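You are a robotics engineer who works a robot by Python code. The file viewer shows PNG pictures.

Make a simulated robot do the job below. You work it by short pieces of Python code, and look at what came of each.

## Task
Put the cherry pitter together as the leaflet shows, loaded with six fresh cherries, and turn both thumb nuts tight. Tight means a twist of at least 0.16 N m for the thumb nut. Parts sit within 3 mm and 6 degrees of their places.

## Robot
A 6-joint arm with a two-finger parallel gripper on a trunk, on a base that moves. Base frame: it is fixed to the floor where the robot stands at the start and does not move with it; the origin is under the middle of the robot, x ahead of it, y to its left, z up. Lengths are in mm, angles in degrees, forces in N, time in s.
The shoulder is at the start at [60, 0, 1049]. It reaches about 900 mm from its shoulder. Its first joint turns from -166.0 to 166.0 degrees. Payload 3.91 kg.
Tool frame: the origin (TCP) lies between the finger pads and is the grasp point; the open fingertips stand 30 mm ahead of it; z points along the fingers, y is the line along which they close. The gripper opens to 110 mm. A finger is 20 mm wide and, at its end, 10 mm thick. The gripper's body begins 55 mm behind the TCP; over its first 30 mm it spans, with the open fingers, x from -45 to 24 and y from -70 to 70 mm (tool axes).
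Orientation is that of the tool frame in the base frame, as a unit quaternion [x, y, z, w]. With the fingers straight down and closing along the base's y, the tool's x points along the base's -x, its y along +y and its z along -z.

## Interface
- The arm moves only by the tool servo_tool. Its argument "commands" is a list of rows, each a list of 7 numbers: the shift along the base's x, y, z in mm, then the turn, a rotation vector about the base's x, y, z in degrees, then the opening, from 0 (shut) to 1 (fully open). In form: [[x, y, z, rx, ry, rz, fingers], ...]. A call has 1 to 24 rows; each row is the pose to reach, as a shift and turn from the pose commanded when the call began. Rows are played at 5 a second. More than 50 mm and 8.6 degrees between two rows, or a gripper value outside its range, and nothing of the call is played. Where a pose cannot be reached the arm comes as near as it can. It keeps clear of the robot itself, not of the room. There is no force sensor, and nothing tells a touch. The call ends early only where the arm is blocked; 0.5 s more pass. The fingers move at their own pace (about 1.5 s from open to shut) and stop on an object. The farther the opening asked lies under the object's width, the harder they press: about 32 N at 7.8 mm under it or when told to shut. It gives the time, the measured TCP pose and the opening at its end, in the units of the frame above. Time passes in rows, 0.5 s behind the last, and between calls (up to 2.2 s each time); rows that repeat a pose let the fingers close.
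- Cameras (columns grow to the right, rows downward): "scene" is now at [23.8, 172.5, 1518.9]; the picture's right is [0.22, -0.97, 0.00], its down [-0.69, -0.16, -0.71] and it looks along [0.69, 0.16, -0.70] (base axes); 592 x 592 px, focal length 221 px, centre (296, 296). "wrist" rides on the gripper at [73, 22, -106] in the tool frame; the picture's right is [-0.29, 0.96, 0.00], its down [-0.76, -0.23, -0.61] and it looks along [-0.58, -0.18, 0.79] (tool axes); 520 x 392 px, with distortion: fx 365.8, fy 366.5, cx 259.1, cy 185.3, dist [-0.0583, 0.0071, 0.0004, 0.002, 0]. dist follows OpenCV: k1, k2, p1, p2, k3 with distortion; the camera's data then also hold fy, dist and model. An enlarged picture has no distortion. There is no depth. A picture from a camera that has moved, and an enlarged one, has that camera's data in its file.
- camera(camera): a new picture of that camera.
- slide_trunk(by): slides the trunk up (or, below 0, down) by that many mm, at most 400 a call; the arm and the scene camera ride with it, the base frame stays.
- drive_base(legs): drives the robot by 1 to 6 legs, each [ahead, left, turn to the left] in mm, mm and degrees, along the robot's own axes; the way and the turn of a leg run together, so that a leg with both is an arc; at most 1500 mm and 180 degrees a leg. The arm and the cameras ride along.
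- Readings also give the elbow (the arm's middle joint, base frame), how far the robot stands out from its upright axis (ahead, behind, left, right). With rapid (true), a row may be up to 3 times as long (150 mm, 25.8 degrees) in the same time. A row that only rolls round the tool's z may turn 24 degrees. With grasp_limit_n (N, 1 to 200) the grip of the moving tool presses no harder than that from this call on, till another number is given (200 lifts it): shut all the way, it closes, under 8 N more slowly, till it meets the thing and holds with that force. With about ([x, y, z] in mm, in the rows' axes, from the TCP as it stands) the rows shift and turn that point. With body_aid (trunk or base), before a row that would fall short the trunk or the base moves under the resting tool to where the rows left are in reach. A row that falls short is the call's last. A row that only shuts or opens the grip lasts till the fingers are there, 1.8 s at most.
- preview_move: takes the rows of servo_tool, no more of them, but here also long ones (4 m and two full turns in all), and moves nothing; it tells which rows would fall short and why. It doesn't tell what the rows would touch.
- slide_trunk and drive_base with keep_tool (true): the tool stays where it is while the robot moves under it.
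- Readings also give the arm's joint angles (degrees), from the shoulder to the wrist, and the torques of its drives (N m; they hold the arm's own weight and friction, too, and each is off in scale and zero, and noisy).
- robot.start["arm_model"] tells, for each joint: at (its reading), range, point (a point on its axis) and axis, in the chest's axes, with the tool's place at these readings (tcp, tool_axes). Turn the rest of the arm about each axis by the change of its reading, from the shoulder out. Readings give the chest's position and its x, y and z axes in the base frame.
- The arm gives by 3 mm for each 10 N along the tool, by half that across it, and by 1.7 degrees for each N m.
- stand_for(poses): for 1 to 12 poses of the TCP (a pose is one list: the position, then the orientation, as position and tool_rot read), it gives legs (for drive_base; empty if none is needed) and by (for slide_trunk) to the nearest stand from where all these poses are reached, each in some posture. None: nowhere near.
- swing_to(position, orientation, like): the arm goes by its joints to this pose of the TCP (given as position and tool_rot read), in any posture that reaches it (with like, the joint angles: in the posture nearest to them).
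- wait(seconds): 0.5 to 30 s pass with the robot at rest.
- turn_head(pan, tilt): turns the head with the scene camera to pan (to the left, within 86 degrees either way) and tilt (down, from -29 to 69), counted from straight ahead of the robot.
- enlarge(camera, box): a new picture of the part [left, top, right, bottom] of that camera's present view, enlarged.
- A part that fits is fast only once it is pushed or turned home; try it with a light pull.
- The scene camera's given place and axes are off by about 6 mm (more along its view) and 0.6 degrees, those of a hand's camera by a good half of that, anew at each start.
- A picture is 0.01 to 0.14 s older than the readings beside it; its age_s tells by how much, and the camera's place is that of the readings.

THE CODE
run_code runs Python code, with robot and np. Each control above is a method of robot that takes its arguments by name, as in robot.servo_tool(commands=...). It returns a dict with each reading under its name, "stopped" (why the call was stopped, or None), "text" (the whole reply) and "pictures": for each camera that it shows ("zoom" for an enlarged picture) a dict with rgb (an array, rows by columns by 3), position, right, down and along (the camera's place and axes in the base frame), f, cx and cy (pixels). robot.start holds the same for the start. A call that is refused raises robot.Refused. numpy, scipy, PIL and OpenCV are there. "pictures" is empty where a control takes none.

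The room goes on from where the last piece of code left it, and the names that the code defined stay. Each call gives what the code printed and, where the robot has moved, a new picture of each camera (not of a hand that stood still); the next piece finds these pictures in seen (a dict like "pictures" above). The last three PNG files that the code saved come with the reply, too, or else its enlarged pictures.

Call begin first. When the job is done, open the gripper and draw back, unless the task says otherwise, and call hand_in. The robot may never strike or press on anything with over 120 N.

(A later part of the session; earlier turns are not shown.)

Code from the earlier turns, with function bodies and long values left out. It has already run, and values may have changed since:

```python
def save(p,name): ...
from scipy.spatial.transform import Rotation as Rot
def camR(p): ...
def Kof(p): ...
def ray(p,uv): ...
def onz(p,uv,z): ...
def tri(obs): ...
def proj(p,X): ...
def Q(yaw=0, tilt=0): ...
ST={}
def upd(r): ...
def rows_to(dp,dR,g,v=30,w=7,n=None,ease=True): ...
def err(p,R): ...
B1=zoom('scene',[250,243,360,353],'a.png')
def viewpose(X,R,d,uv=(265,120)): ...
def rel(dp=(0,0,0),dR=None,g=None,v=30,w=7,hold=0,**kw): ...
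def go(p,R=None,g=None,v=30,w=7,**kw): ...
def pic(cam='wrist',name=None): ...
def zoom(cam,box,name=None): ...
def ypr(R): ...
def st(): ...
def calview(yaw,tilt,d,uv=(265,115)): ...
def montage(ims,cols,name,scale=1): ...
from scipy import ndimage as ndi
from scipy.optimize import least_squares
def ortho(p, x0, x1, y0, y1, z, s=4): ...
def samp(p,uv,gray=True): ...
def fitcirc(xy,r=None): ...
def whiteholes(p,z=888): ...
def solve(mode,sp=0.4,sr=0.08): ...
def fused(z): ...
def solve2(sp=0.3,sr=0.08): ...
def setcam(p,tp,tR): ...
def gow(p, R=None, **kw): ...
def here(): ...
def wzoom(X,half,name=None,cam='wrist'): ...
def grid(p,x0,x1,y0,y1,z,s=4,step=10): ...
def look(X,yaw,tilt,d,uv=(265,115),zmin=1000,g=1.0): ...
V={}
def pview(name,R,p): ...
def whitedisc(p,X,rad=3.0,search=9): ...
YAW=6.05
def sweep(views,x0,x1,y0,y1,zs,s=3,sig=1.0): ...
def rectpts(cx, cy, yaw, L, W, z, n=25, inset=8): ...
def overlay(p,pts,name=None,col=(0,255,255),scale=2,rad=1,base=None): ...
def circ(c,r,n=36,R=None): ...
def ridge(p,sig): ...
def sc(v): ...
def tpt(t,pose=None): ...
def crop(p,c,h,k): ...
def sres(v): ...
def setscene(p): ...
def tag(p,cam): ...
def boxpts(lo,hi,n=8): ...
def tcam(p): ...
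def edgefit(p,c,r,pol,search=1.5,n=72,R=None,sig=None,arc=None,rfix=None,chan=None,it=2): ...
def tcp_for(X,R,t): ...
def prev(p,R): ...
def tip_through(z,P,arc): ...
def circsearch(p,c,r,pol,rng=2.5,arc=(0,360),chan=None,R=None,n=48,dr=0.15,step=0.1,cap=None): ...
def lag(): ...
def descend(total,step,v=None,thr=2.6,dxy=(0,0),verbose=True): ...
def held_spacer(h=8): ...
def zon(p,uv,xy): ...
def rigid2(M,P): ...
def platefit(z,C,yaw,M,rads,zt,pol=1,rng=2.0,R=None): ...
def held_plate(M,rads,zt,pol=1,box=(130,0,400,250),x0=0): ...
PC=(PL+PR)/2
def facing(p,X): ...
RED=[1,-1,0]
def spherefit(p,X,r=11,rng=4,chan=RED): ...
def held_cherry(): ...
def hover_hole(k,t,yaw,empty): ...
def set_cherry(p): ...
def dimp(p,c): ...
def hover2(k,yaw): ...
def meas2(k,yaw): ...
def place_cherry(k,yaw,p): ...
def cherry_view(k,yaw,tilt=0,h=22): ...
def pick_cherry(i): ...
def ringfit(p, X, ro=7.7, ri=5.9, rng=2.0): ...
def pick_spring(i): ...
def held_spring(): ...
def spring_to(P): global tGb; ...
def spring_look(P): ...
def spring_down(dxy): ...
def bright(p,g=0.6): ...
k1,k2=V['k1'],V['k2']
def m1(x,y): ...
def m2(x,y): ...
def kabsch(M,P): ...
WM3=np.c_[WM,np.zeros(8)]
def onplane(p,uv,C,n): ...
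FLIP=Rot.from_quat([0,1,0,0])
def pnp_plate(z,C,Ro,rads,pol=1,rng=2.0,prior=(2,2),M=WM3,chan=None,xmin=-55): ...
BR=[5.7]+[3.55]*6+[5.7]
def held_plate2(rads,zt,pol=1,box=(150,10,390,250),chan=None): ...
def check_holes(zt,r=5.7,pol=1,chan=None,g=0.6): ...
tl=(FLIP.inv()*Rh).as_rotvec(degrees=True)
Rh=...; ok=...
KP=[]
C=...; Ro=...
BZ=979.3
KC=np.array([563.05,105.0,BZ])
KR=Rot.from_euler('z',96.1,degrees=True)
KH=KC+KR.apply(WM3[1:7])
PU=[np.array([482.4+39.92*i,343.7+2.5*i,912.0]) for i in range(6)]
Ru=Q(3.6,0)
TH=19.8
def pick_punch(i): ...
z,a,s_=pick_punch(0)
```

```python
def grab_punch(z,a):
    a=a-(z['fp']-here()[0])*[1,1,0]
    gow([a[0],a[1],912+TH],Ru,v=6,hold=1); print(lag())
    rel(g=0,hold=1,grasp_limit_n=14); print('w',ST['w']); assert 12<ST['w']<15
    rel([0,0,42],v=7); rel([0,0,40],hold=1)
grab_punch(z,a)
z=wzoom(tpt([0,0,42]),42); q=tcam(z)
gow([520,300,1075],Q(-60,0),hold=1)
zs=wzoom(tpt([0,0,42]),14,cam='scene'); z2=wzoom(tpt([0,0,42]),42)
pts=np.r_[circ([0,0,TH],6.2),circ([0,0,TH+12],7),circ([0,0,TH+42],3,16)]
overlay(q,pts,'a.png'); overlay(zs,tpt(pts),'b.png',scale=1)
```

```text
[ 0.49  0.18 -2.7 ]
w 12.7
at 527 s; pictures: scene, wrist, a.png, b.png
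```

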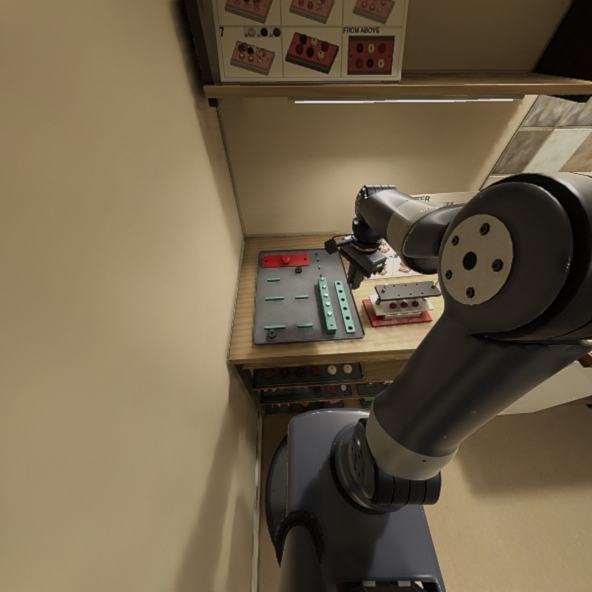

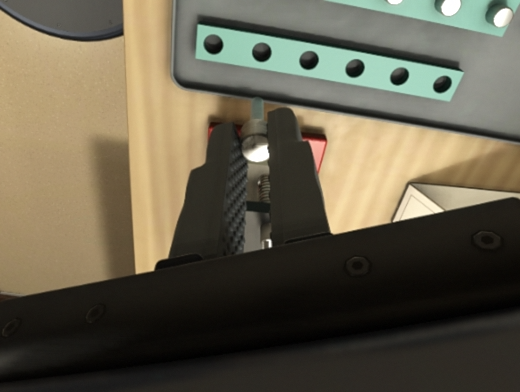

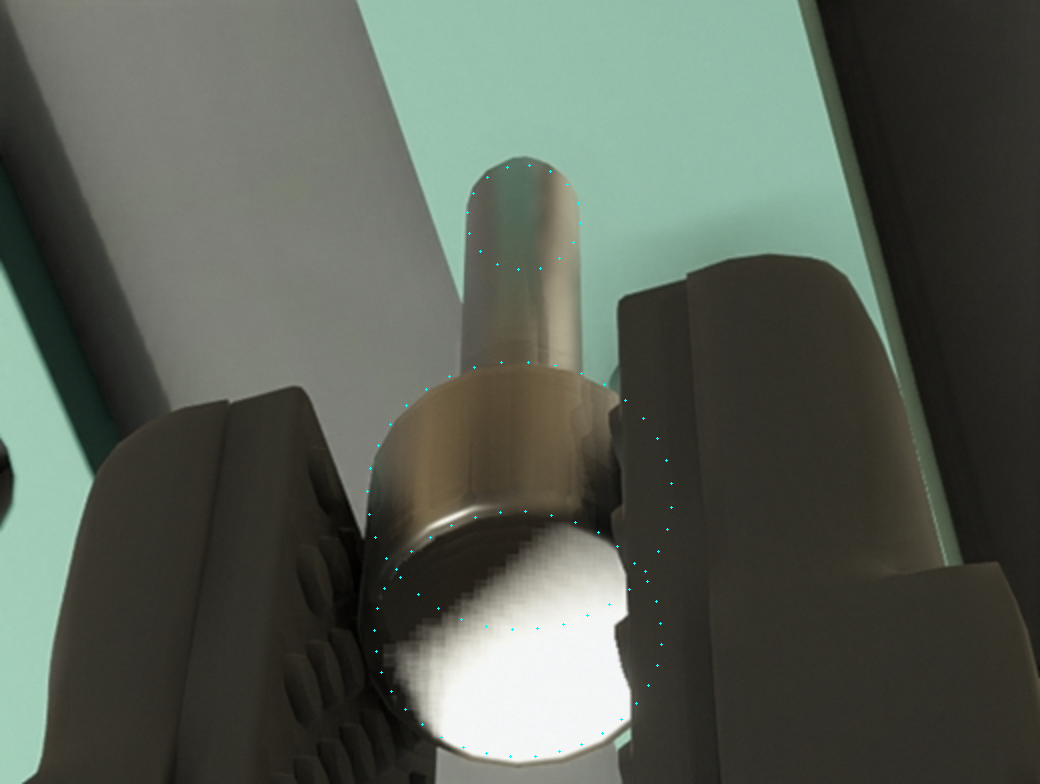

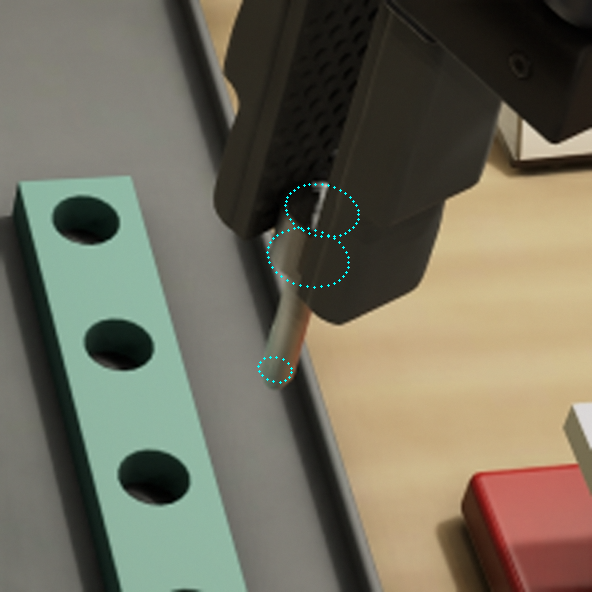

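```python
YU=50; Rv=Q(YU,0); TT=TH+43.6
def hover_punch(k):
    H=KH[k]
    gow(np.r_[here()[0][:2],1100],v=30)
    gow([H[0],H[1],1100],Rv,v=30,w=8); gow([H[0],H[1],BZ+TT+22],Rv,v=15); gow([H[0],H[1],BZ+TT+10],Rv,v=5,hold=1)
    return meas_punch(k)
def meas_punch(k):
    H=KH[k]; z=wzoom(H+[0,0,6],22); a0=YU+180+16
    a,s1=circsearch(z,H,3.55,1,2.5,step=0.1,dr=0.15,arc=(a0-95,a0+95))
    T=z['fp']+z['fR'].apply([0,0,TT]); b,s2=circsearch(z,T,3.0,0,1.0,step=0.05,dr=0.15,arc=(a0-95,a0+95))
    t=z['fR'].inv().apply(b-z['fp']); print('hole',a-H,s1,'tip in tool',t,s2,'hole-tip',(a-b)[:2])
    zs=wzoom(H+[0,0,8],8,cam='scene'); c,s3=circsearch(zs,H,3.55,1,2,step=0.1,dr=0.4); print(' scene hole',c-H,s3)
    z={**z,'rgb':bright(z)}; zs={**zs,'rgb':bright(zs)}
    return (a-b)[:2],s1,[overlay(z,np.r_[circ(a,3.55,24),circ(b,3,24)],scale=1),overlay(zs,np.r_[circ(c,3.55,16),circ(c+(b-a),3,16)],scale=1)[100:492]]
d,s1,ims=hover_punch(0); montage(ims,2,'a.png',1.4)
```

```text
hole [1.8 0.7 0. ] 3.72 tip in tool [-0.4  -0.25 63.4 ] 5.61 hole-tip [1.17 0.24]
 scene hole [-0.3  0.2  0. ] 6.38
at 533 s; pictures: scene, wrist, a.png
```

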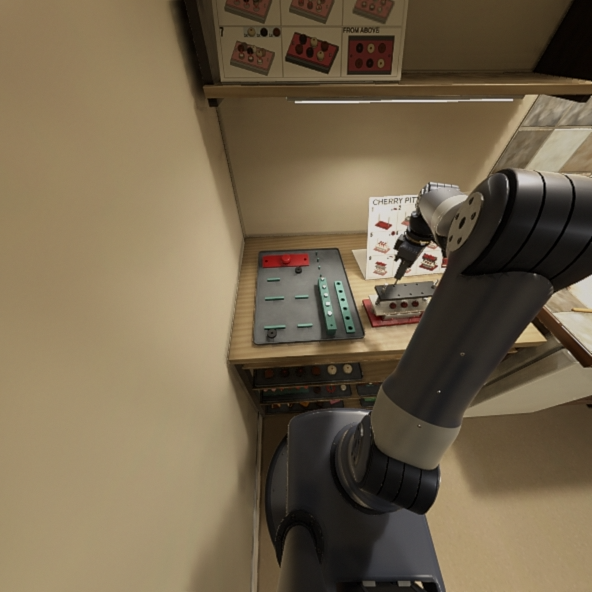

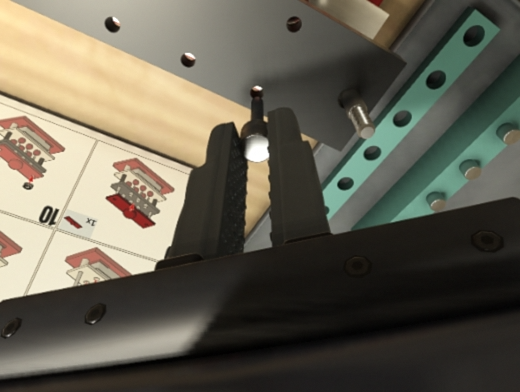

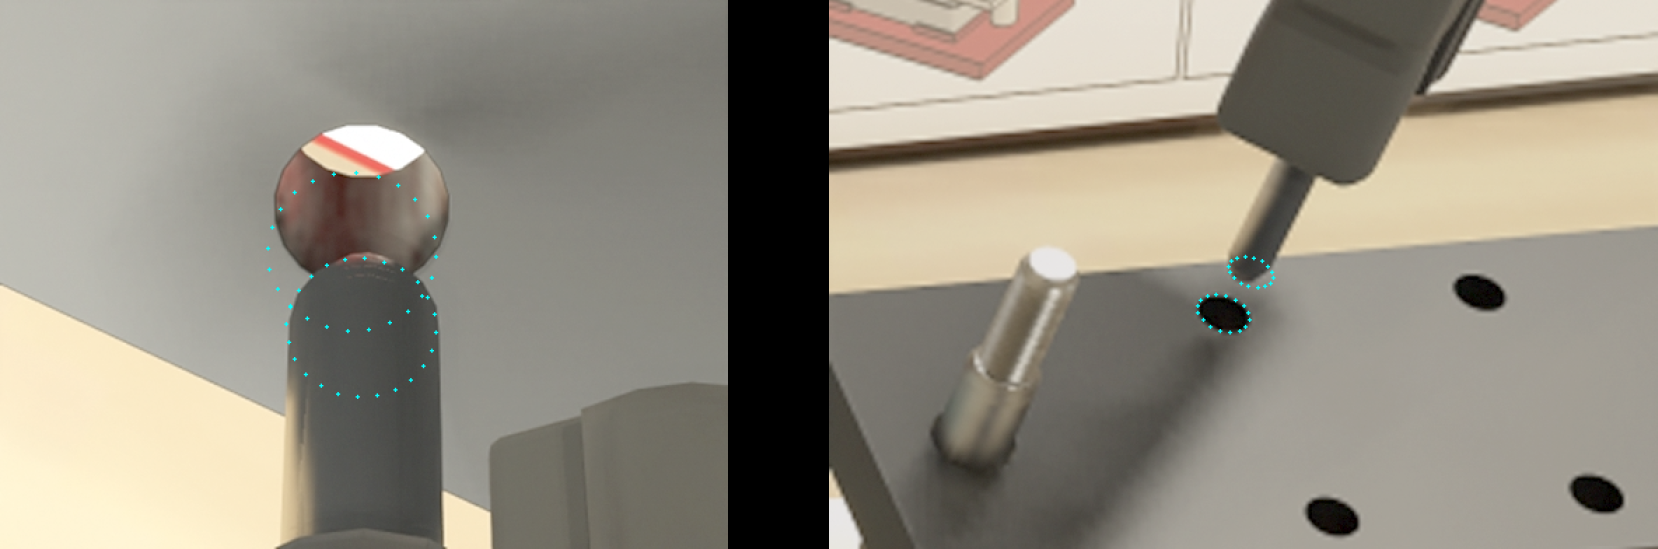

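```python
def shank_lateral(p,X,z0,z1,r=3.0,rng=2.5):
    # lateral offset of a vertical cylinder (axis through X) as seen by camera p
    d=np.array(X)-p['position']; u=np.array([-d[1],d[0],0]); u/=np.linalg.norm(u)
    im=ndi.gaussian_filter(p['rgb'].astype(np.float32),(1,1,0)); zs_=np.linspace(z0,z1,25); o=np.arange(-rng,rng,0.05)
    h=0.8*np.linalg.norm(d)/p['f']*(2.0 if p['cam']=='scene' else 1.5)
    def S(off):
        P=np.array([X[0],X[1],0])+off[:,None,None]*u+zs_[None,:,None]*np.array([0,0,1.]); uv=proj(p,P.reshape(-1,3))
        return np.stack([ndi.map_coordinates(im[...,c],[uv[:,1],uv[:,0]],order=1,mode='nearest') for c in range(3)],-1).reshape(len(off),-1,3)
    s=sum(np.sqrt(np.abs(S(o+sg*r+h)-S(o+sg*r-h)).mean(2)).mean(1) for sg in(-1,1))
    k=s.argmax(); return u,o[k],round(float(s[k]),2)
def meas_punch(k):
    H=KH[k]; z=wzoom(H+[0,0,8],24); a0=YU+180+16
    a,s1=circsearch(z,H,3.55,0,2.5,step=0.1,dr=0.12,arc=(a0-130,a0+130),n=72)
    T=z['fp']+z['fR'].apply([0,0,TT]); 
    u1,o1,q1=shank_lateral(z,T,T[2]+4,T[2]+10,rng=1.2); e1=np.dot(a-(T+u1*o1),u1)
    zs=wzoom(H+[0,0,12],8,cam='scene'); c,s3=circsearch(zs,H,3.55,1,2,step=0.1,dr=0.4)
    T2=tpt([0,0,TT]); u2,o2,q2=shank_lateral(zs,T2,T2[2]+4,T2[2]+18); e2=np.dot(c-(T2+u2*o2),u2)
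    d=np.linalg.solve(np.array([u1[:2],u2[:2]]),[e1,e2])
    print('wrist: hole',a-H,s1,'hole-axis',(a-T)[:2],'shank',round(o1,2),q1,'| scene: hole',c-H,s3,'shank',round(o2,2),q2,'| two-view d',d)
    z={**z,'rgb':bright(z)}; zs={**zs,'rgb':bright(zs)}
    def edges(T,u,o): return np.array([T+u*(o+sg*3)+[0,0,h] for sg in(-1,1) for h in range(2,20,2)])
    return d,(a-T)[:2],[overlay(z,np.r_[circ(a,3.55,24),edges(T,u1,o1)],scale=1),overlay(zs,np.r_[circ(c,3.55,16),edges(T2,u2,o2)],scale=1)[100:492]]
d,d1,ims=meas_punch(0); montage(ims,2,'a.png',1.4)
```

```text
wrist: hole [-0.1 -0.3  0. ] 6.51 hole-axis [-0.28 -0.61] shank -0.05 12.53 | scene: hole [-0.3  0.2  0. ] 6.47 shank 0.2 17.61 | two-view d [ 0.11 -0.31]
at 533 s; pictures: a.png
```

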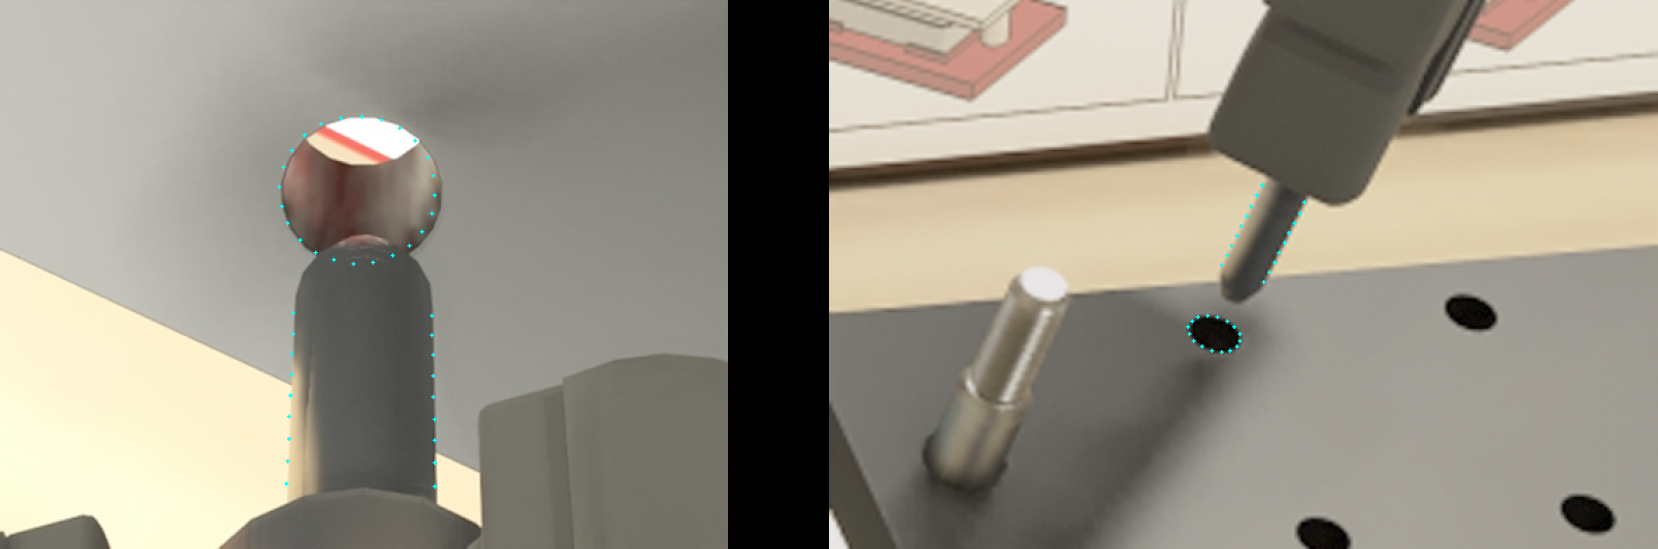

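```python
def insert_punch(d):
    assert np.linalg.norm(d)<2.0
    rel([d[0],d[1],-6],v=3)
    ok=descend(14,3.5,thr=2.5)
    if ok: ok=descend(21.2,7.1,thr=2.5,v=4)
    if not ok: return None
    rel(g=24/110,hold=1); rel([0,0,20],v=8)
    z=wzoom(tpt([0,0,45]),40); rel([0,0,50]); return z
z=insert_punch(d)
montage([z,wzoom(KH[0]-[0,0,10],20,cam='scene')],2,'a.png')
```

```text
ok [ 578.01  144.49 1032.7 ] [[0.3, 0.1, 0.5], [0.4, -0.9, -0.3], [0.4, 0.3, -0.5], [0.8, 0.0, -1.3]]
ok [ 578.01  144.49 1011.5 ] [[-0.0, 0.0, 0.1], [-0.1, 1.3, -1.0], [1.1, 0.5, -0.3]]
at 542 s; pictures: scene, wrist, a.png
```

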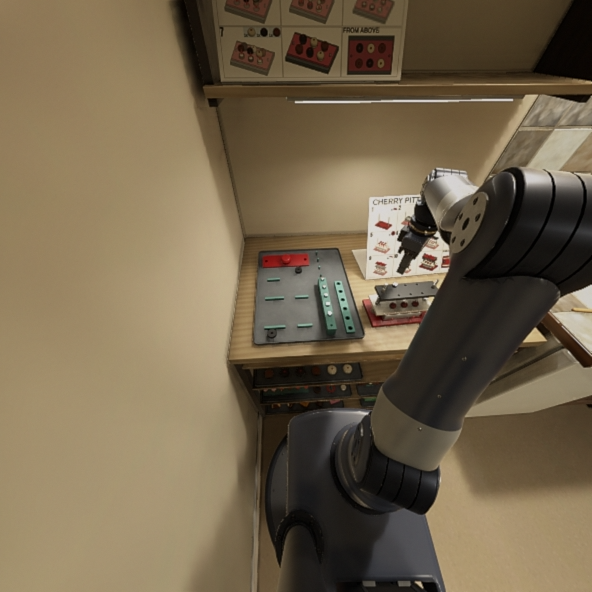

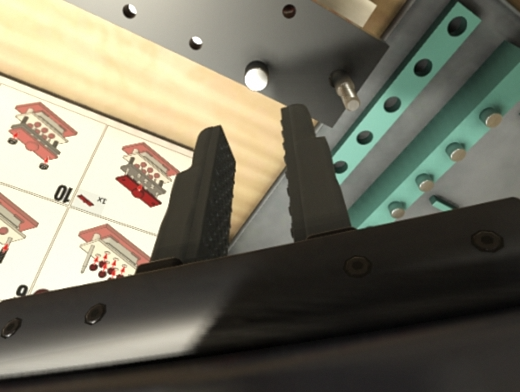

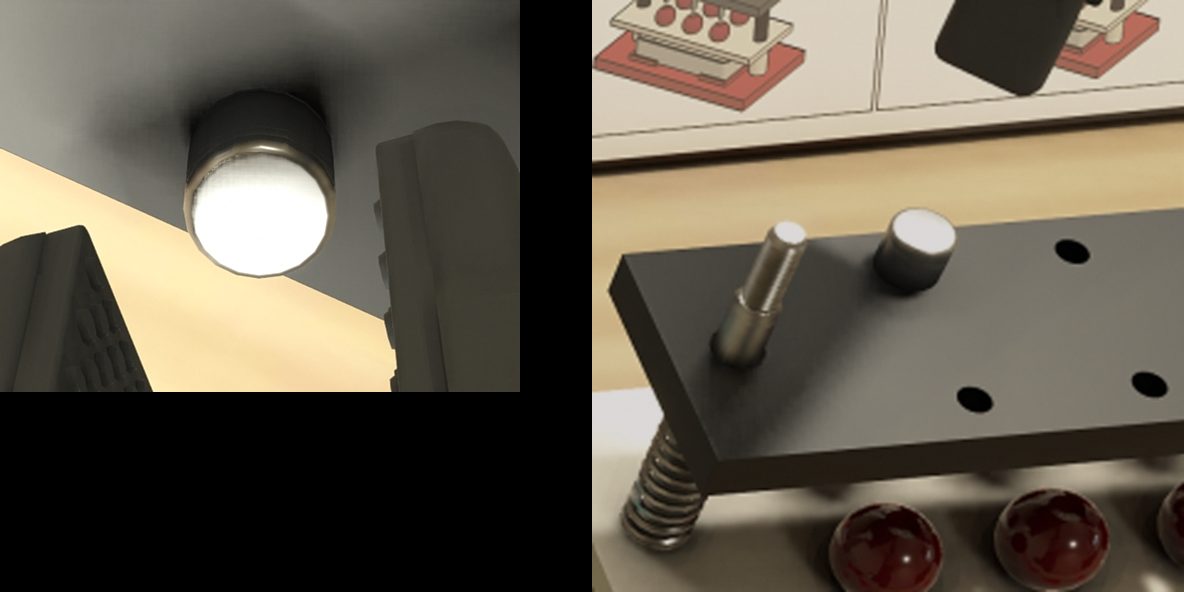

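```python
def do_punch(i,k):
    z,a,s_=pick_punch(i); print('head',a-PU[i],s_); assert s_>4 and np.linalg.norm(a-PU[i])<2.2
    grab_punch(z,a)
    d,d1,ims=hover_punch(k)
    OUT.extend(ims)
    assert np.linalg.norm(d-d1)<1.1,'views disagree'
    z=insert_punch(0.7*d+0.3*d1); assert z is not None
    OUT.append(z['rgb'])
OUT=[]
try:
    do_punch(1,2); do_punch(2,4)
finally:
    montage(OUT,3,'a.png',0.8); wzoom(KC-[0,0,10],34,'b.png',cam='scene')
```

```text
head [-0.5  0.7  0. ] 12.35
[-0.32  0.72  0.2 ]
w 13.0
wrist: hole [ 0.3 -0.5  0. ] 6.72 hole-axis [ 0.4  -0.21] shank 0.3 11.76 | scene: hole [-0.2  0.3  0. ] 5.48 shank 0.5 17.62 | two-view d [ 0.26 -0.66]
ok [ 582.24  106.5  1032.7 ] [[-0.5, 0.1, -0.0], [-0.4, 0.4, 0.6], [-0.1, 0.4, -2.3], [0.1, 0.3, -1.8]]
ok [ 582.24  106.5  1011.5 ] [[-0.0, 0.6, 0.4], [1.4, -1.4, -0.2], [1.4, 0.9, -1.0]]
head [-0.6  0.9  0. ] 12.73
[ 0.17  0.3  -0.7 ]
w 12.9
wrist: hole [ 0.1 -0.4  0. ] 6.95 hole-axis [ 0.53 -0.86] shank 0.25 10.82 | scene: hole [-0.1  0.2  0. ] 5.33 shank 0.9 17.31 | two-view d [ 0.32 -1.29]
ok [ 586.36   68.07 1032.7 ] [[1.1, 0.8, -1.0], [0.5, -0.5, -1.4], [0.0, 0.8, -0.8], [1.0, 0.3, -1.5]]
ok [ 586.36   68.07 1011.5 ] [[-0.3, 0.6, 0.1], [1.3, -0.1, -0.9], [0.9, -1.0, -0.7]]
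at 594 s; pictures: scene, wrist, a.png, b.png
```

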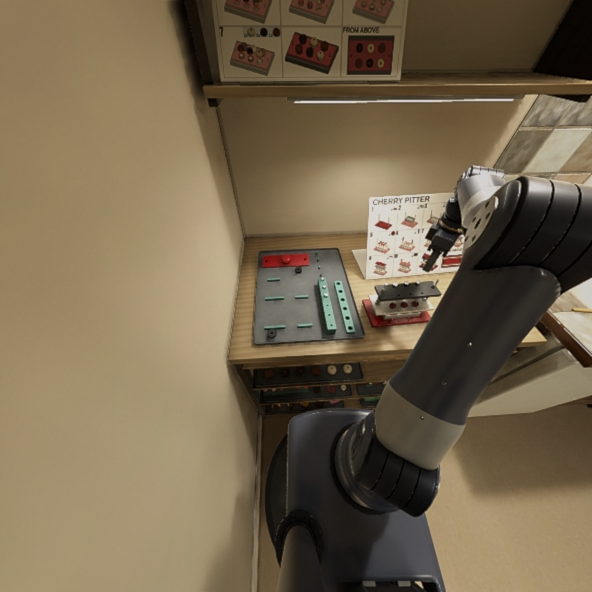

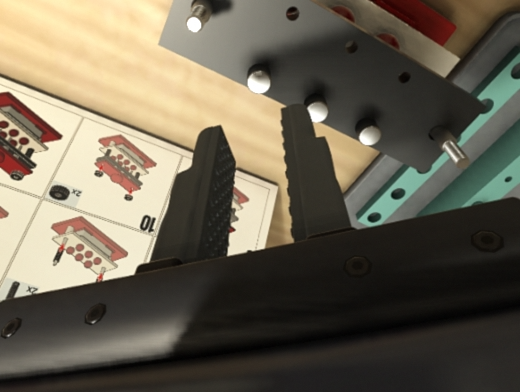

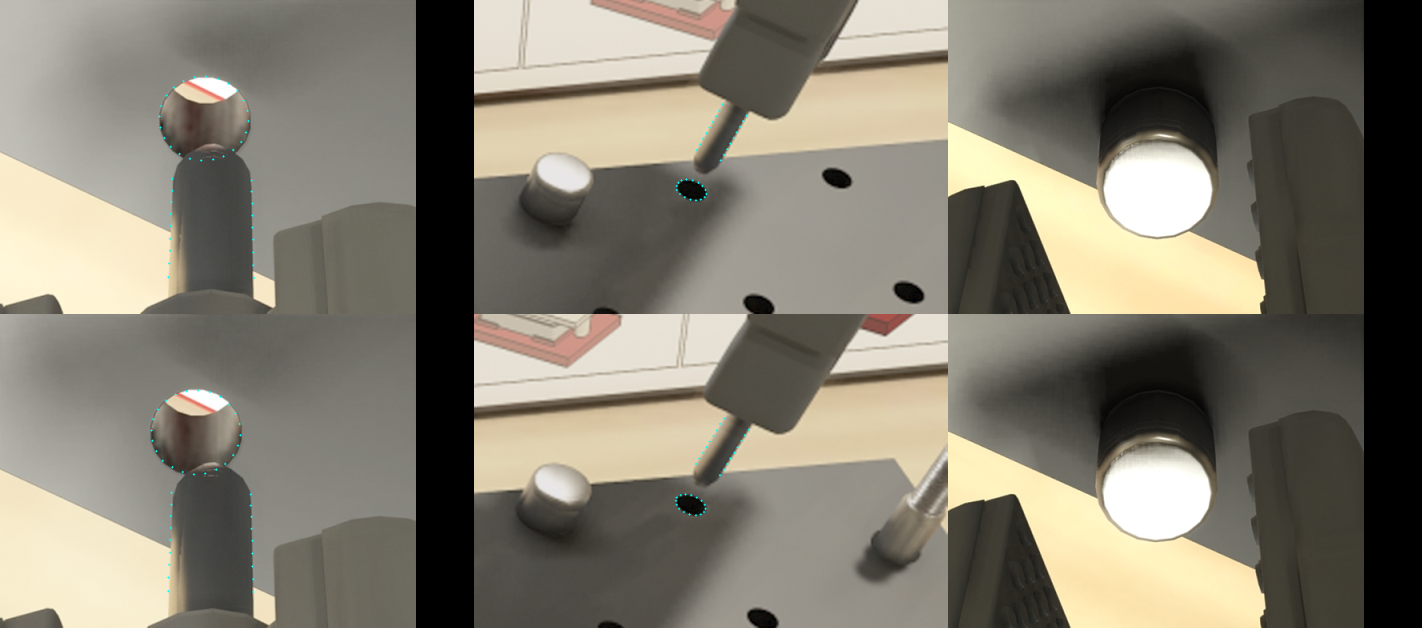

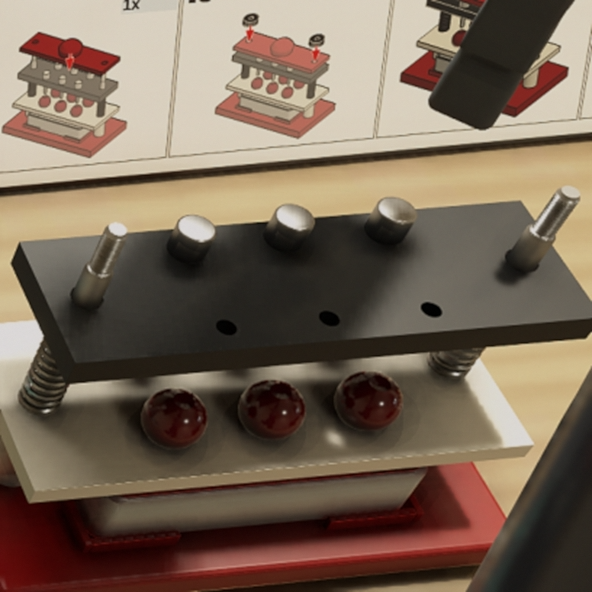

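```python
OUT=[]
try:
    do_punch(3,5); do_punch(4,3); do_punch(5,1)
finally:
    montage(OUT,3,'a.png',0.7); wzoom(KC-[0,0,10],34,'b.png',cam='scene')
```

```text
head [-0.4  1.7  0. ] 13.01
[-0.27 -0.83 -0.8 ]
w 12.7
wrist: hole [0.4 0.1 0. ] 6.62 hole-axis [ 0.16 -0.29] shank 0.3 10.57 | scene: hole [-0.1  0.3  0. ] 5.4 shank 0.75 11.59 | two-view d [-0.03 -0.76]
ok [ 548.22   64.58 1032.7 ] [[0.7, -0.5, 0.1], [0.5, 0.4, -1.1], [1.3, 0.4, -0.8], [0.1, -1.1, -0.8]]
ok [ 548.22   64.58 1011.5 ] [[-0.6, 0.4, -2.3], [0.2, -0.3, 0.4], [0.7, -0.3, -0.6]]
head [-0.2  2.3  0. ] 11.33
Traceback (most recent call last):
  File "code90", line 4, in <module>
    do_punch(3,5); do_punch(4,3); do_punch(5,1)
                   ~~~~~~~~^^^^^
  File "code89", line 3, in do_punch
    z,a,s_=pick_punch(i); print('head',a-PU[i],s_); assert s_>4 and np.linalg.norm(a-PU[i])<2.2
                                                           ^^^^^^^^^^^^^^^^^^^^^^^^^^^^^^^^^^^^
AssertionError
at 625 s; pictures: scene, wrist, a.png, b.png
```

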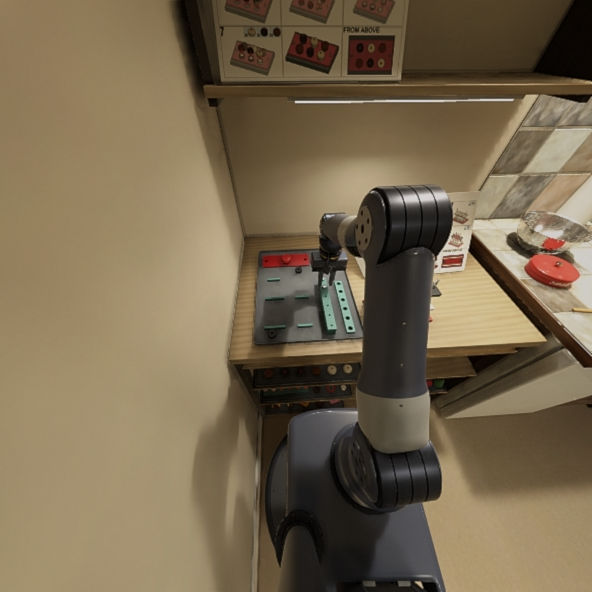

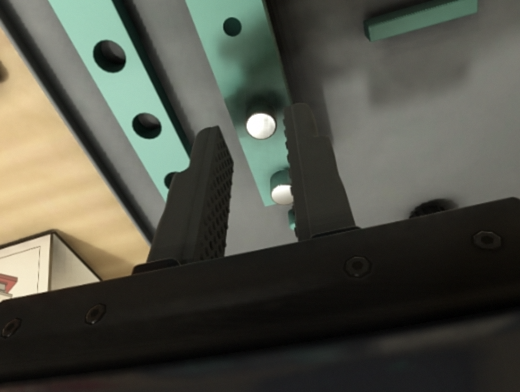

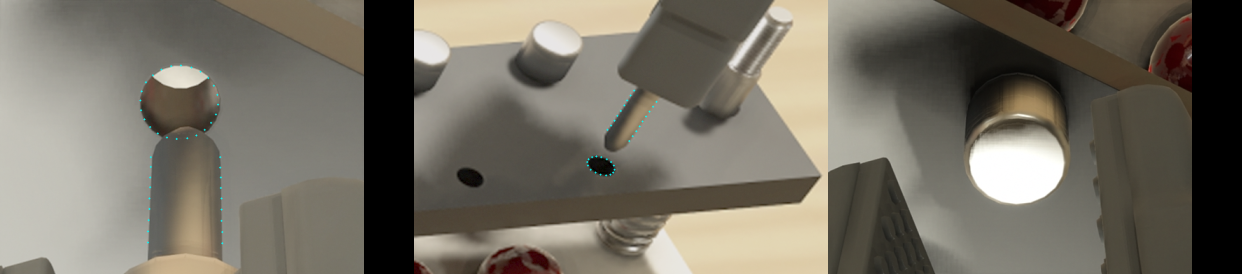

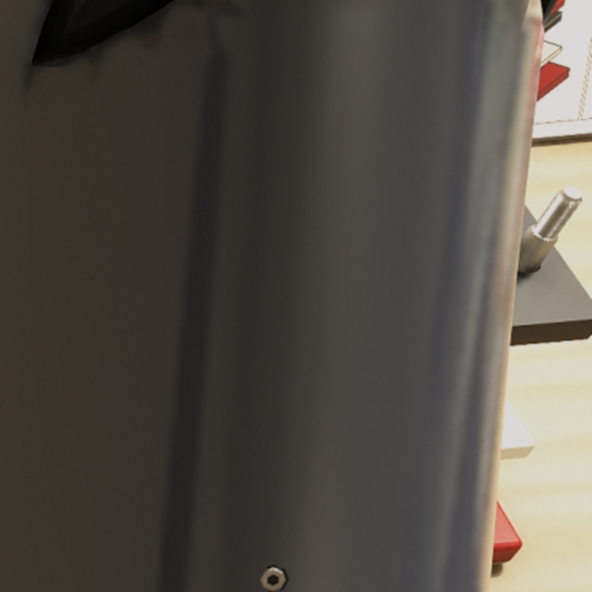

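```python
PU[4]+=[-0.3,2.0,0]; PU[5]+=[-0.3,2.3,0]
OUT=[]
try:
    do_punch(4,3); do_punch(5,1)
finally:
    montage(OUT,3,'a.png',0.7); wzoom(KC-[0,0,10],34,'b.png',cam='scene')
```

```text
head [-0.2  0.6  0. ] 11.58
[ 0.   -0.62 -1.7 ]
w 13.0
wrist: hole [ 0.  -0.1  0. ] 6.5 hole-axis [-0.09 -0.69] shank -0.05 12.64 | scene: hole [-0.1  0.3  0. ] 6.33 shank 0.05 12.79 | two-view d [ 0.51 -0.25]
ok [ 544.48  102.59 1032.7 ] [[0.5, 0.4, -0.3], [1.1, 1.3, -2.7], [0.5, 0.5, -0.6], [0.8, -1.8, 0.3]]
ok [ 544.48  102.59 1011.5 ] [[1.0, 0.2, -0.2], [1.1, 1.0, -1.2], [1.5, -0.5, -1.7]]
head [-0.1 -0.4  0. ] 9.92
[ 0.59 -0.88 -1.8 ]
w 12.7
wrist: hole [0.  0.2 0. ] 6.58 hole-axis [-0.53 -0.12] shank 0.15 13.49 | scene: hole [-0.2  0.3  0. ] 6.65 shank 0.45 14.21 | two-view d [-0.32 -0.17]
ok [ 539.74  140.61 1032.7 ] [[0.4, -0.5, -0.5], [1.1, -1.4, -1.3], [0.8, 1.3, -0.5], [1.0, -0.3, -0.8]]
ok [ 539.74  140.61 1011.5 ] [[1.2, -0.3, -0.9], [0.4, -0.0, -1.2], [-0.6, 0.8, -1.8]]
at 675 s; pictures: scene, wrist, a.png, b.png
```

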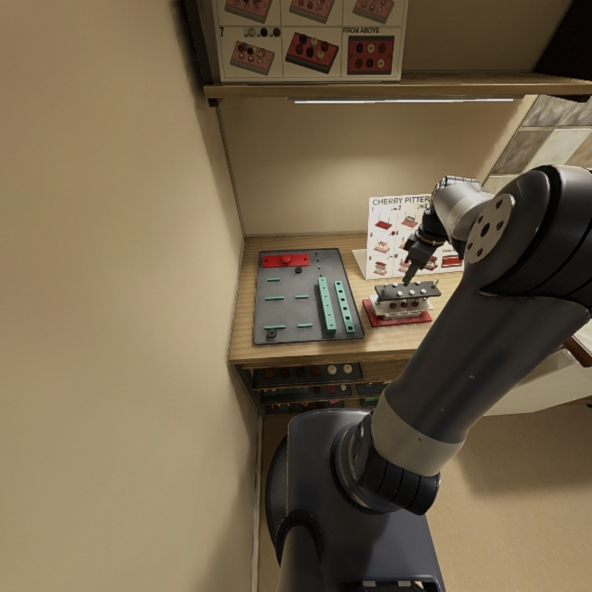

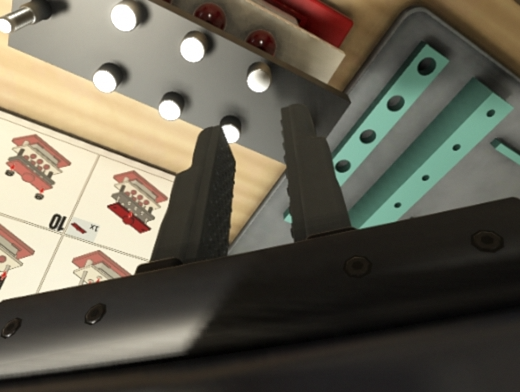

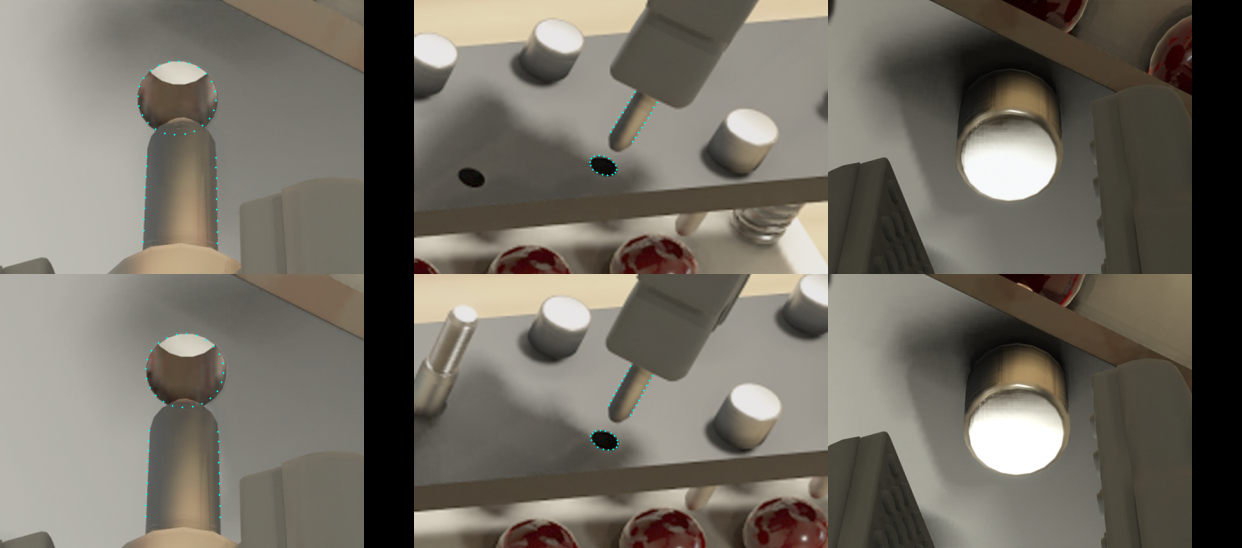

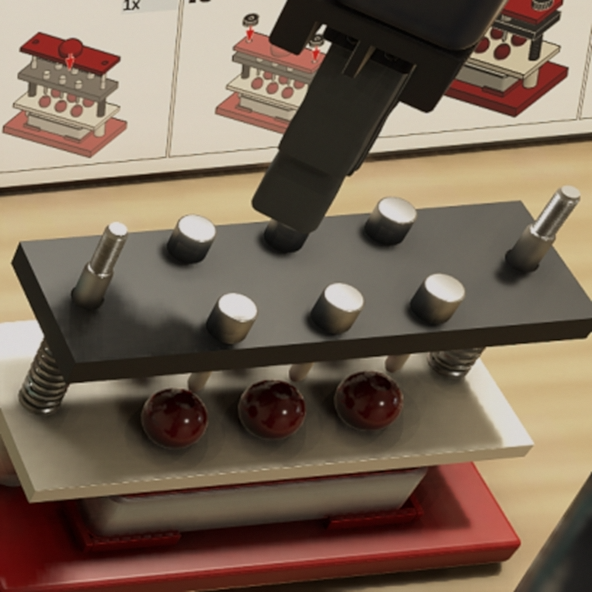

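```python
RC=np.array([818.2,499.2,879.8]); RRo=Rot.from_euler('ZYX',[93.8,0,-15.7],degrees=True)
Rr=RRo*FLIP
rel([0,0,20]); gow([620,400,1100],Q(40,0),g=1)
R=Q(3.8,25); p=viewpose(RC,R,260,(262,130)); print(p); gow(p,R,hold=1); st()
V['r1']=wzoom([RC+RRo.apply(v) for v in ([100,30,0],[100,-30,0],[-100,30,0],[-100,-30,0])],4); V['r1k']=wzoom(RC+[0,0,6],45)
R=Rr*Rot.from_euler('y',10,degrees=True); p=viewpose(RC,R,285,(262,125)); print(p,ypr(R)); gow(p,R,hold=1); st()
V['r2']=wzoom([RC+RRo.apply(v) for v in ([100,30,0],[100,-30,0],[-100,30,0],[-100,-30,0])],4)
montage([V['r1'],V['r2']],2,'a.png',1.5); save(V['r1k'],'b.png')
```

```text
[723.29 504.1  970.61]
cmd [724.63 505.12 969.38] [ 3.56 24.97  0.05] | meas-cmd [-1.63  0.28 -0.58] [0.09 0.13 0.56] w 110.1 j [-21.3, 47.2, 0.0, 66.6, -10.3, 42.8, 23.4] t 680.9 trunk 101.0
[ 765.73  466.22 1023.72] [ 91.07  -9.62 -15.93]
cmd [ 767.07  467.25 1022.5 ] [ 90.85  -9.58 -15.9 ] | meas-cmd [-0.67 -0.85  0.6 ] [-0.15  0.09  0.24] w 110.1 j [-18.9, 54.6, 0.0, 41.6, -14.6, 71.8, -70.4] t 684.2 trunk 101.0
at 684 s; pictures: scene, wrist, a.png, b.png
```

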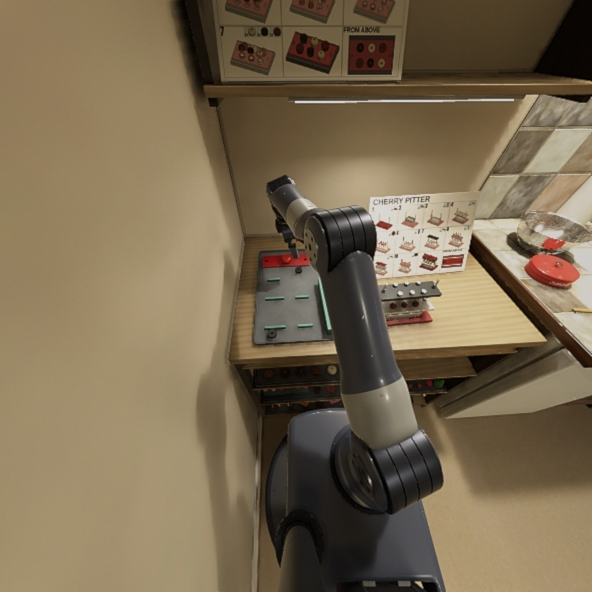

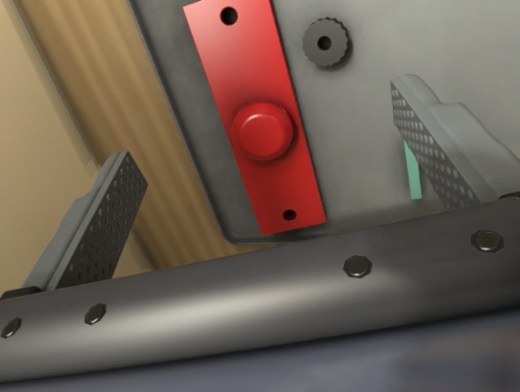

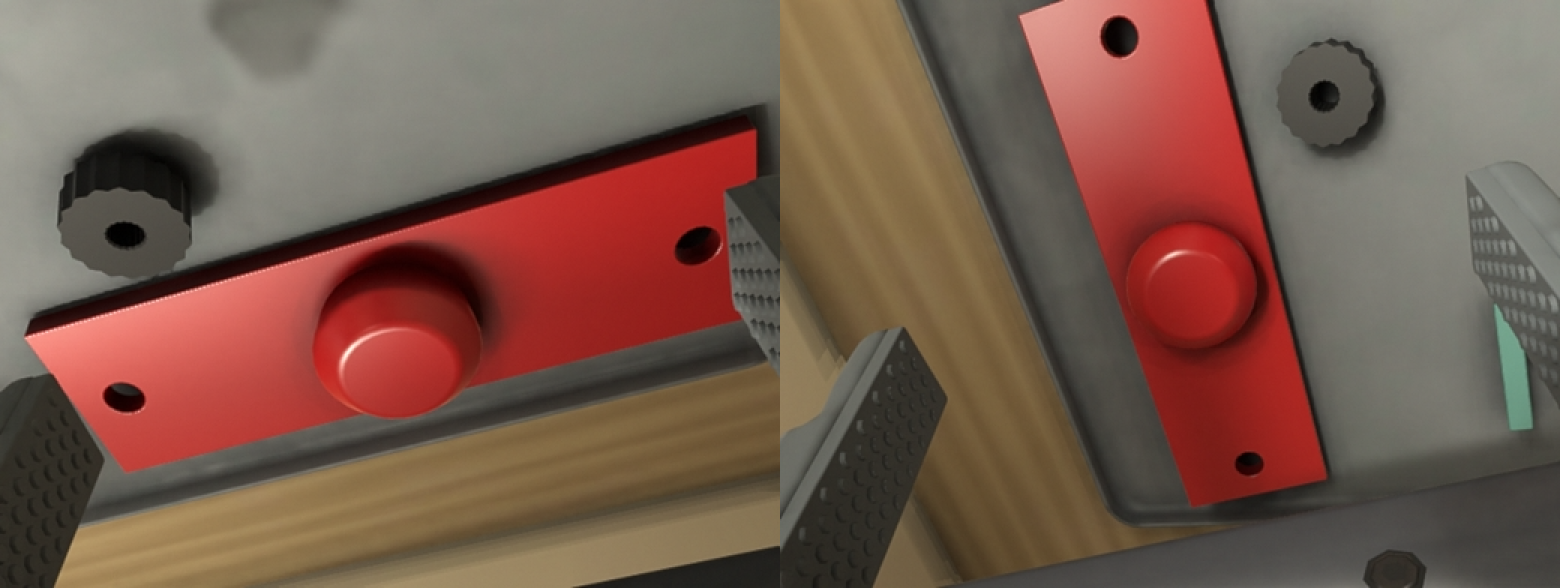

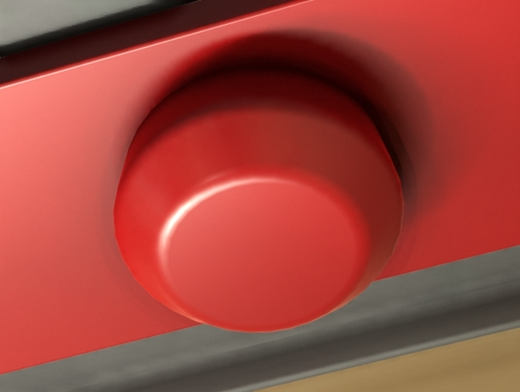

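```python
r1,r2=V['r1'],V['r2']
P={'hR':[(r1,m1(124.5,397)),(r2,m2(1119.5,37)),(B1,(297.5,88.5))],'hL':[(r1,m1(698,246)),(r2,m2(1249,464)),(B1,(88.5,98))],
'nR':[(r1,m1(25,336)),(B1,(319,120)),(k1,m1(263,556))],'fR':[(r1,m1(128,473)),(r2,m2(1018,14)),(B1,(314.5,58))],'nL':[(r1,m1(756,128)),(r2,m2(1328,480))],'fL':[(r2,m2(1192,507)),(B1,(69,69))],
'knob':[(r1,m1(400,374)),(r2,m2(1186,293))]}
RP={}
for k,o in P.items():
    X,e=tri(o); RP[k]=X; print(k,X,np.round(e,1))
M=np.array([[-82,0,0],[82,0,0],[-97.5,29,0],[-97.5,-29,0],[97.5,29,0],[97.5,-29,0.]])
Pm=np.array([RP[k] for k in('hR','hL','nR','fR','nL','fL')])
RC,RRo=kabsch(M,Pm); print(RC,RRo.as_euler('ZYX',degrees=True)); print(RRo.inv().apply(np.r_[Pm,[RP['knob']]]-RC))
print([edgefit(r2,RP[k],5.7,1,1.5,R=RRo,chan=[1,0,0])[1] for k in('hR','hL')])
yb=RRo.apply([0,1,0]); print(RRo.inv().apply(onplane(r1,m1(744,115),RC+29*yb,yb)-RC))
kz=V['r1k']; off_=onplane(kz,(263,256),RC+RRo.apply([0,0,RRo.inv().apply(RP['knob']-RC)[2]]),RRo.apply([0,0,1]))
h=RRo.inv().apply(RP['knob']-RC)[2]
o=overlay(kz,circ(off_,14,R=RRo)); o=overlay(kz,circ(off_+RRo.apply([0,0,8-h]),21,R=RRo),base=o,col=(255,255,0)); overlay(kz,circ(off_+RRo.apply([0,0,-h]),21,R=RRo),'a.png',base=o,col=(0,255,0))
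```

```text
hR [822.93 417.81 880.38] [0.4 0.9 1.1]
hL [810.64 581.09 881.71] [0.3 1.  1.3]
nR [796.   401.12 872.71] [0.7 1.4 0.8]
fR [852.19 404.38 887.46] [1.3 1.  1.9]
nL [781.82 594.55 874.55] [0.6 0.6]
fL [836.96 597.75 888.86] [1.2 1.2]
knob [813.56 499.35 899.14] [0.2 0.2]
[816.76 499.45 880.94] [ 94.29  -0.49 -14.61]
[[-81.87  -0.08   0.12]
 [ 81.88  -0.02   0.06]
 [-96.57  29.01  -0.1 ]
 [-97.4  -29.17  -0.02]
 [ 97.38  28.65   0.  ]
 [ 96.58 -28.39  -0.07]
 [  0.29  -1.49  18.41]]
[5.84, 5.65]
[96.13 29.   -6.93]
at 684 s; pictures: a.png
```

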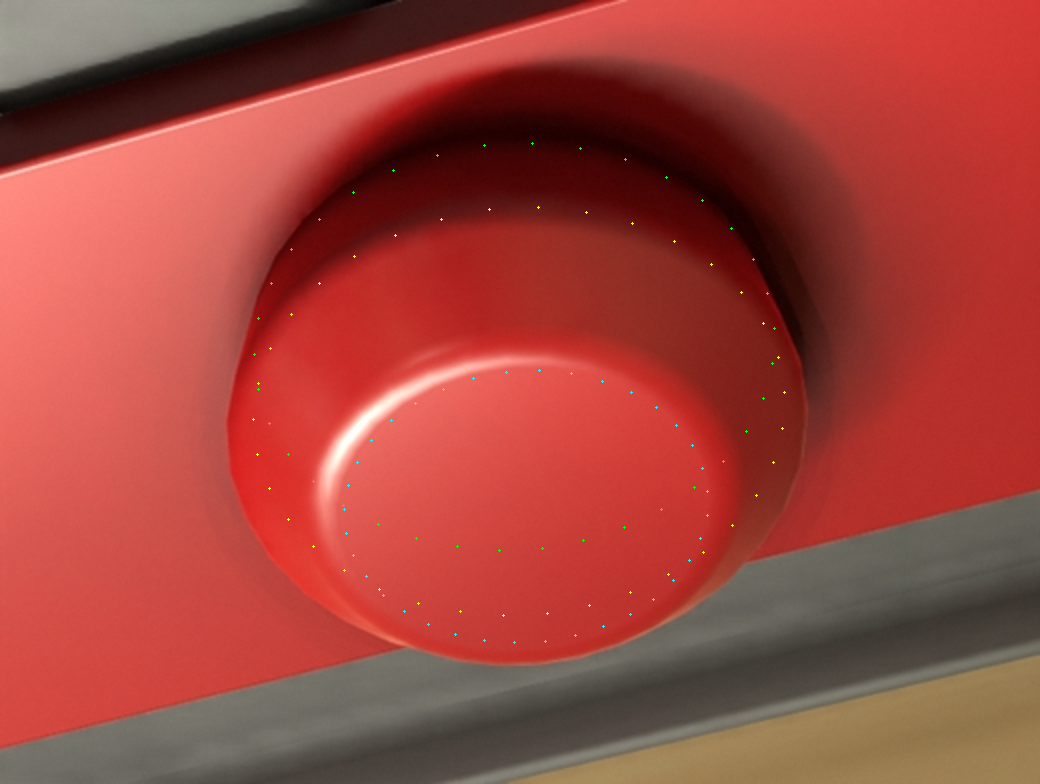

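```python
def line_edges(p,C,Ro,y,xs,search=3.0,chan=RED,pol=-1):
    im=ndi.gaussian_filter(p['rgb'].astype(np.float32)@np.array(chan,np.float32),0.8); out=[]
    o=np.arange(-search,search,0.05)
    for x in xs:
        P=C+Ro.apply(np.c_[np.full(len(o),x),y+np.sign(y)*o,0*o]); uv=proj(p,P); H,W=im.shape
        if uv.min()<1 or uv[:,0].max()>W-2 or uv[:,1].max()>H-2: continue
        G=pol*ndi.gaussian_filter1d(ndi.map_coordinates(im,[uv[:,1],uv[:,0]],order=1),3,order=1); j=G.argmax()
        if G[j]>1.0 and 0<j<len(o)-1: out.append(uv[j])
    return out
def fit_red(p,C,Ro,xs=np.arange(-45,60,2.5),prior=(2,0.5,1.5)):
    E=[(y,line_edges(p,C,Ro,y,xs)) for y in(-29,29)]
    def res(v):
        Rm=Ro*Rot.from_rotvec(v[3:],degrees=True); c=C+Ro.apply(v[:3]); n=Rm.apply([0,0,1]); out=[]
        for y,L in E: out+=[(Rm.inv().apply(onplane(p,uv,c,n)-c)[1]-y)/0.08 for uv in L]
        return np.r_[out,v[:3]/prior[0],v[3]/prior[1],v[4:]/prior[2]]
    s=least_squares(res,np.zeros(6),loss='cauchy'); v=s.x; print('edges',[len(L) for y,L in E],'d',v,'med',np.median(np.abs(s.fun[:-6]))*0.08)
    return C+Ro.apply(v[:3]),Ro*Rot.from_rotvec(v[3:],degrees=True),E
Rr=RRo*FLIP
gow(tcp_for(RC,Rr,[0,0,100]),Rr,g=66/110); gow(tcp_for(RC,Rr,[0,0,70]),Rr,v=10); gow(tcp_for(RC,Rr,[0,0,58]),Rr,v=6,hold=1); st()
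z=zoom('wrist',[110,0,420,234])
C2,Ro2,E=fit_red(z,RC,RRo); print(z['fp']-here()[0])
def redmodel(C,Ro):
    xs=np.arange(-97,98,4.)
    return np.r_[C+Ro.apply(np.r_[np.c_[xs,0*xs+29,0*xs],np.c_[xs,0*xs-29,0*xs]]),circ(C+Ro.apply([0,0,18]),15.5,R=Ro),circ(C+Ro.apply([0,0,9]),23,R=Ro),circ(C+Ro.apply([82,0,0]),5.7,16,R=Ro)]
overlay(z,redmodel(C2,Ro2),'a.png')
```

```text
cmd [803.54 498.9  935.84] [ 94.07   0.53 -14.58] | meas-cmd [-0.04 -0.3   0.66] [-0.42  0.25  0.11] w 66.1 j [-17.3, 66.7, 0.0, 32.9, -3.3, 66.4, -75.9] t 687.7 trunk 101.0
edges [42, 40] d [-0.01 -1.23 -0.48  0.01  0.49 -0.19] med 0.019393450986529004
[ 0.53  0.4  -0.39]
at 688 s; pictures: scene, wrist, a.png
```

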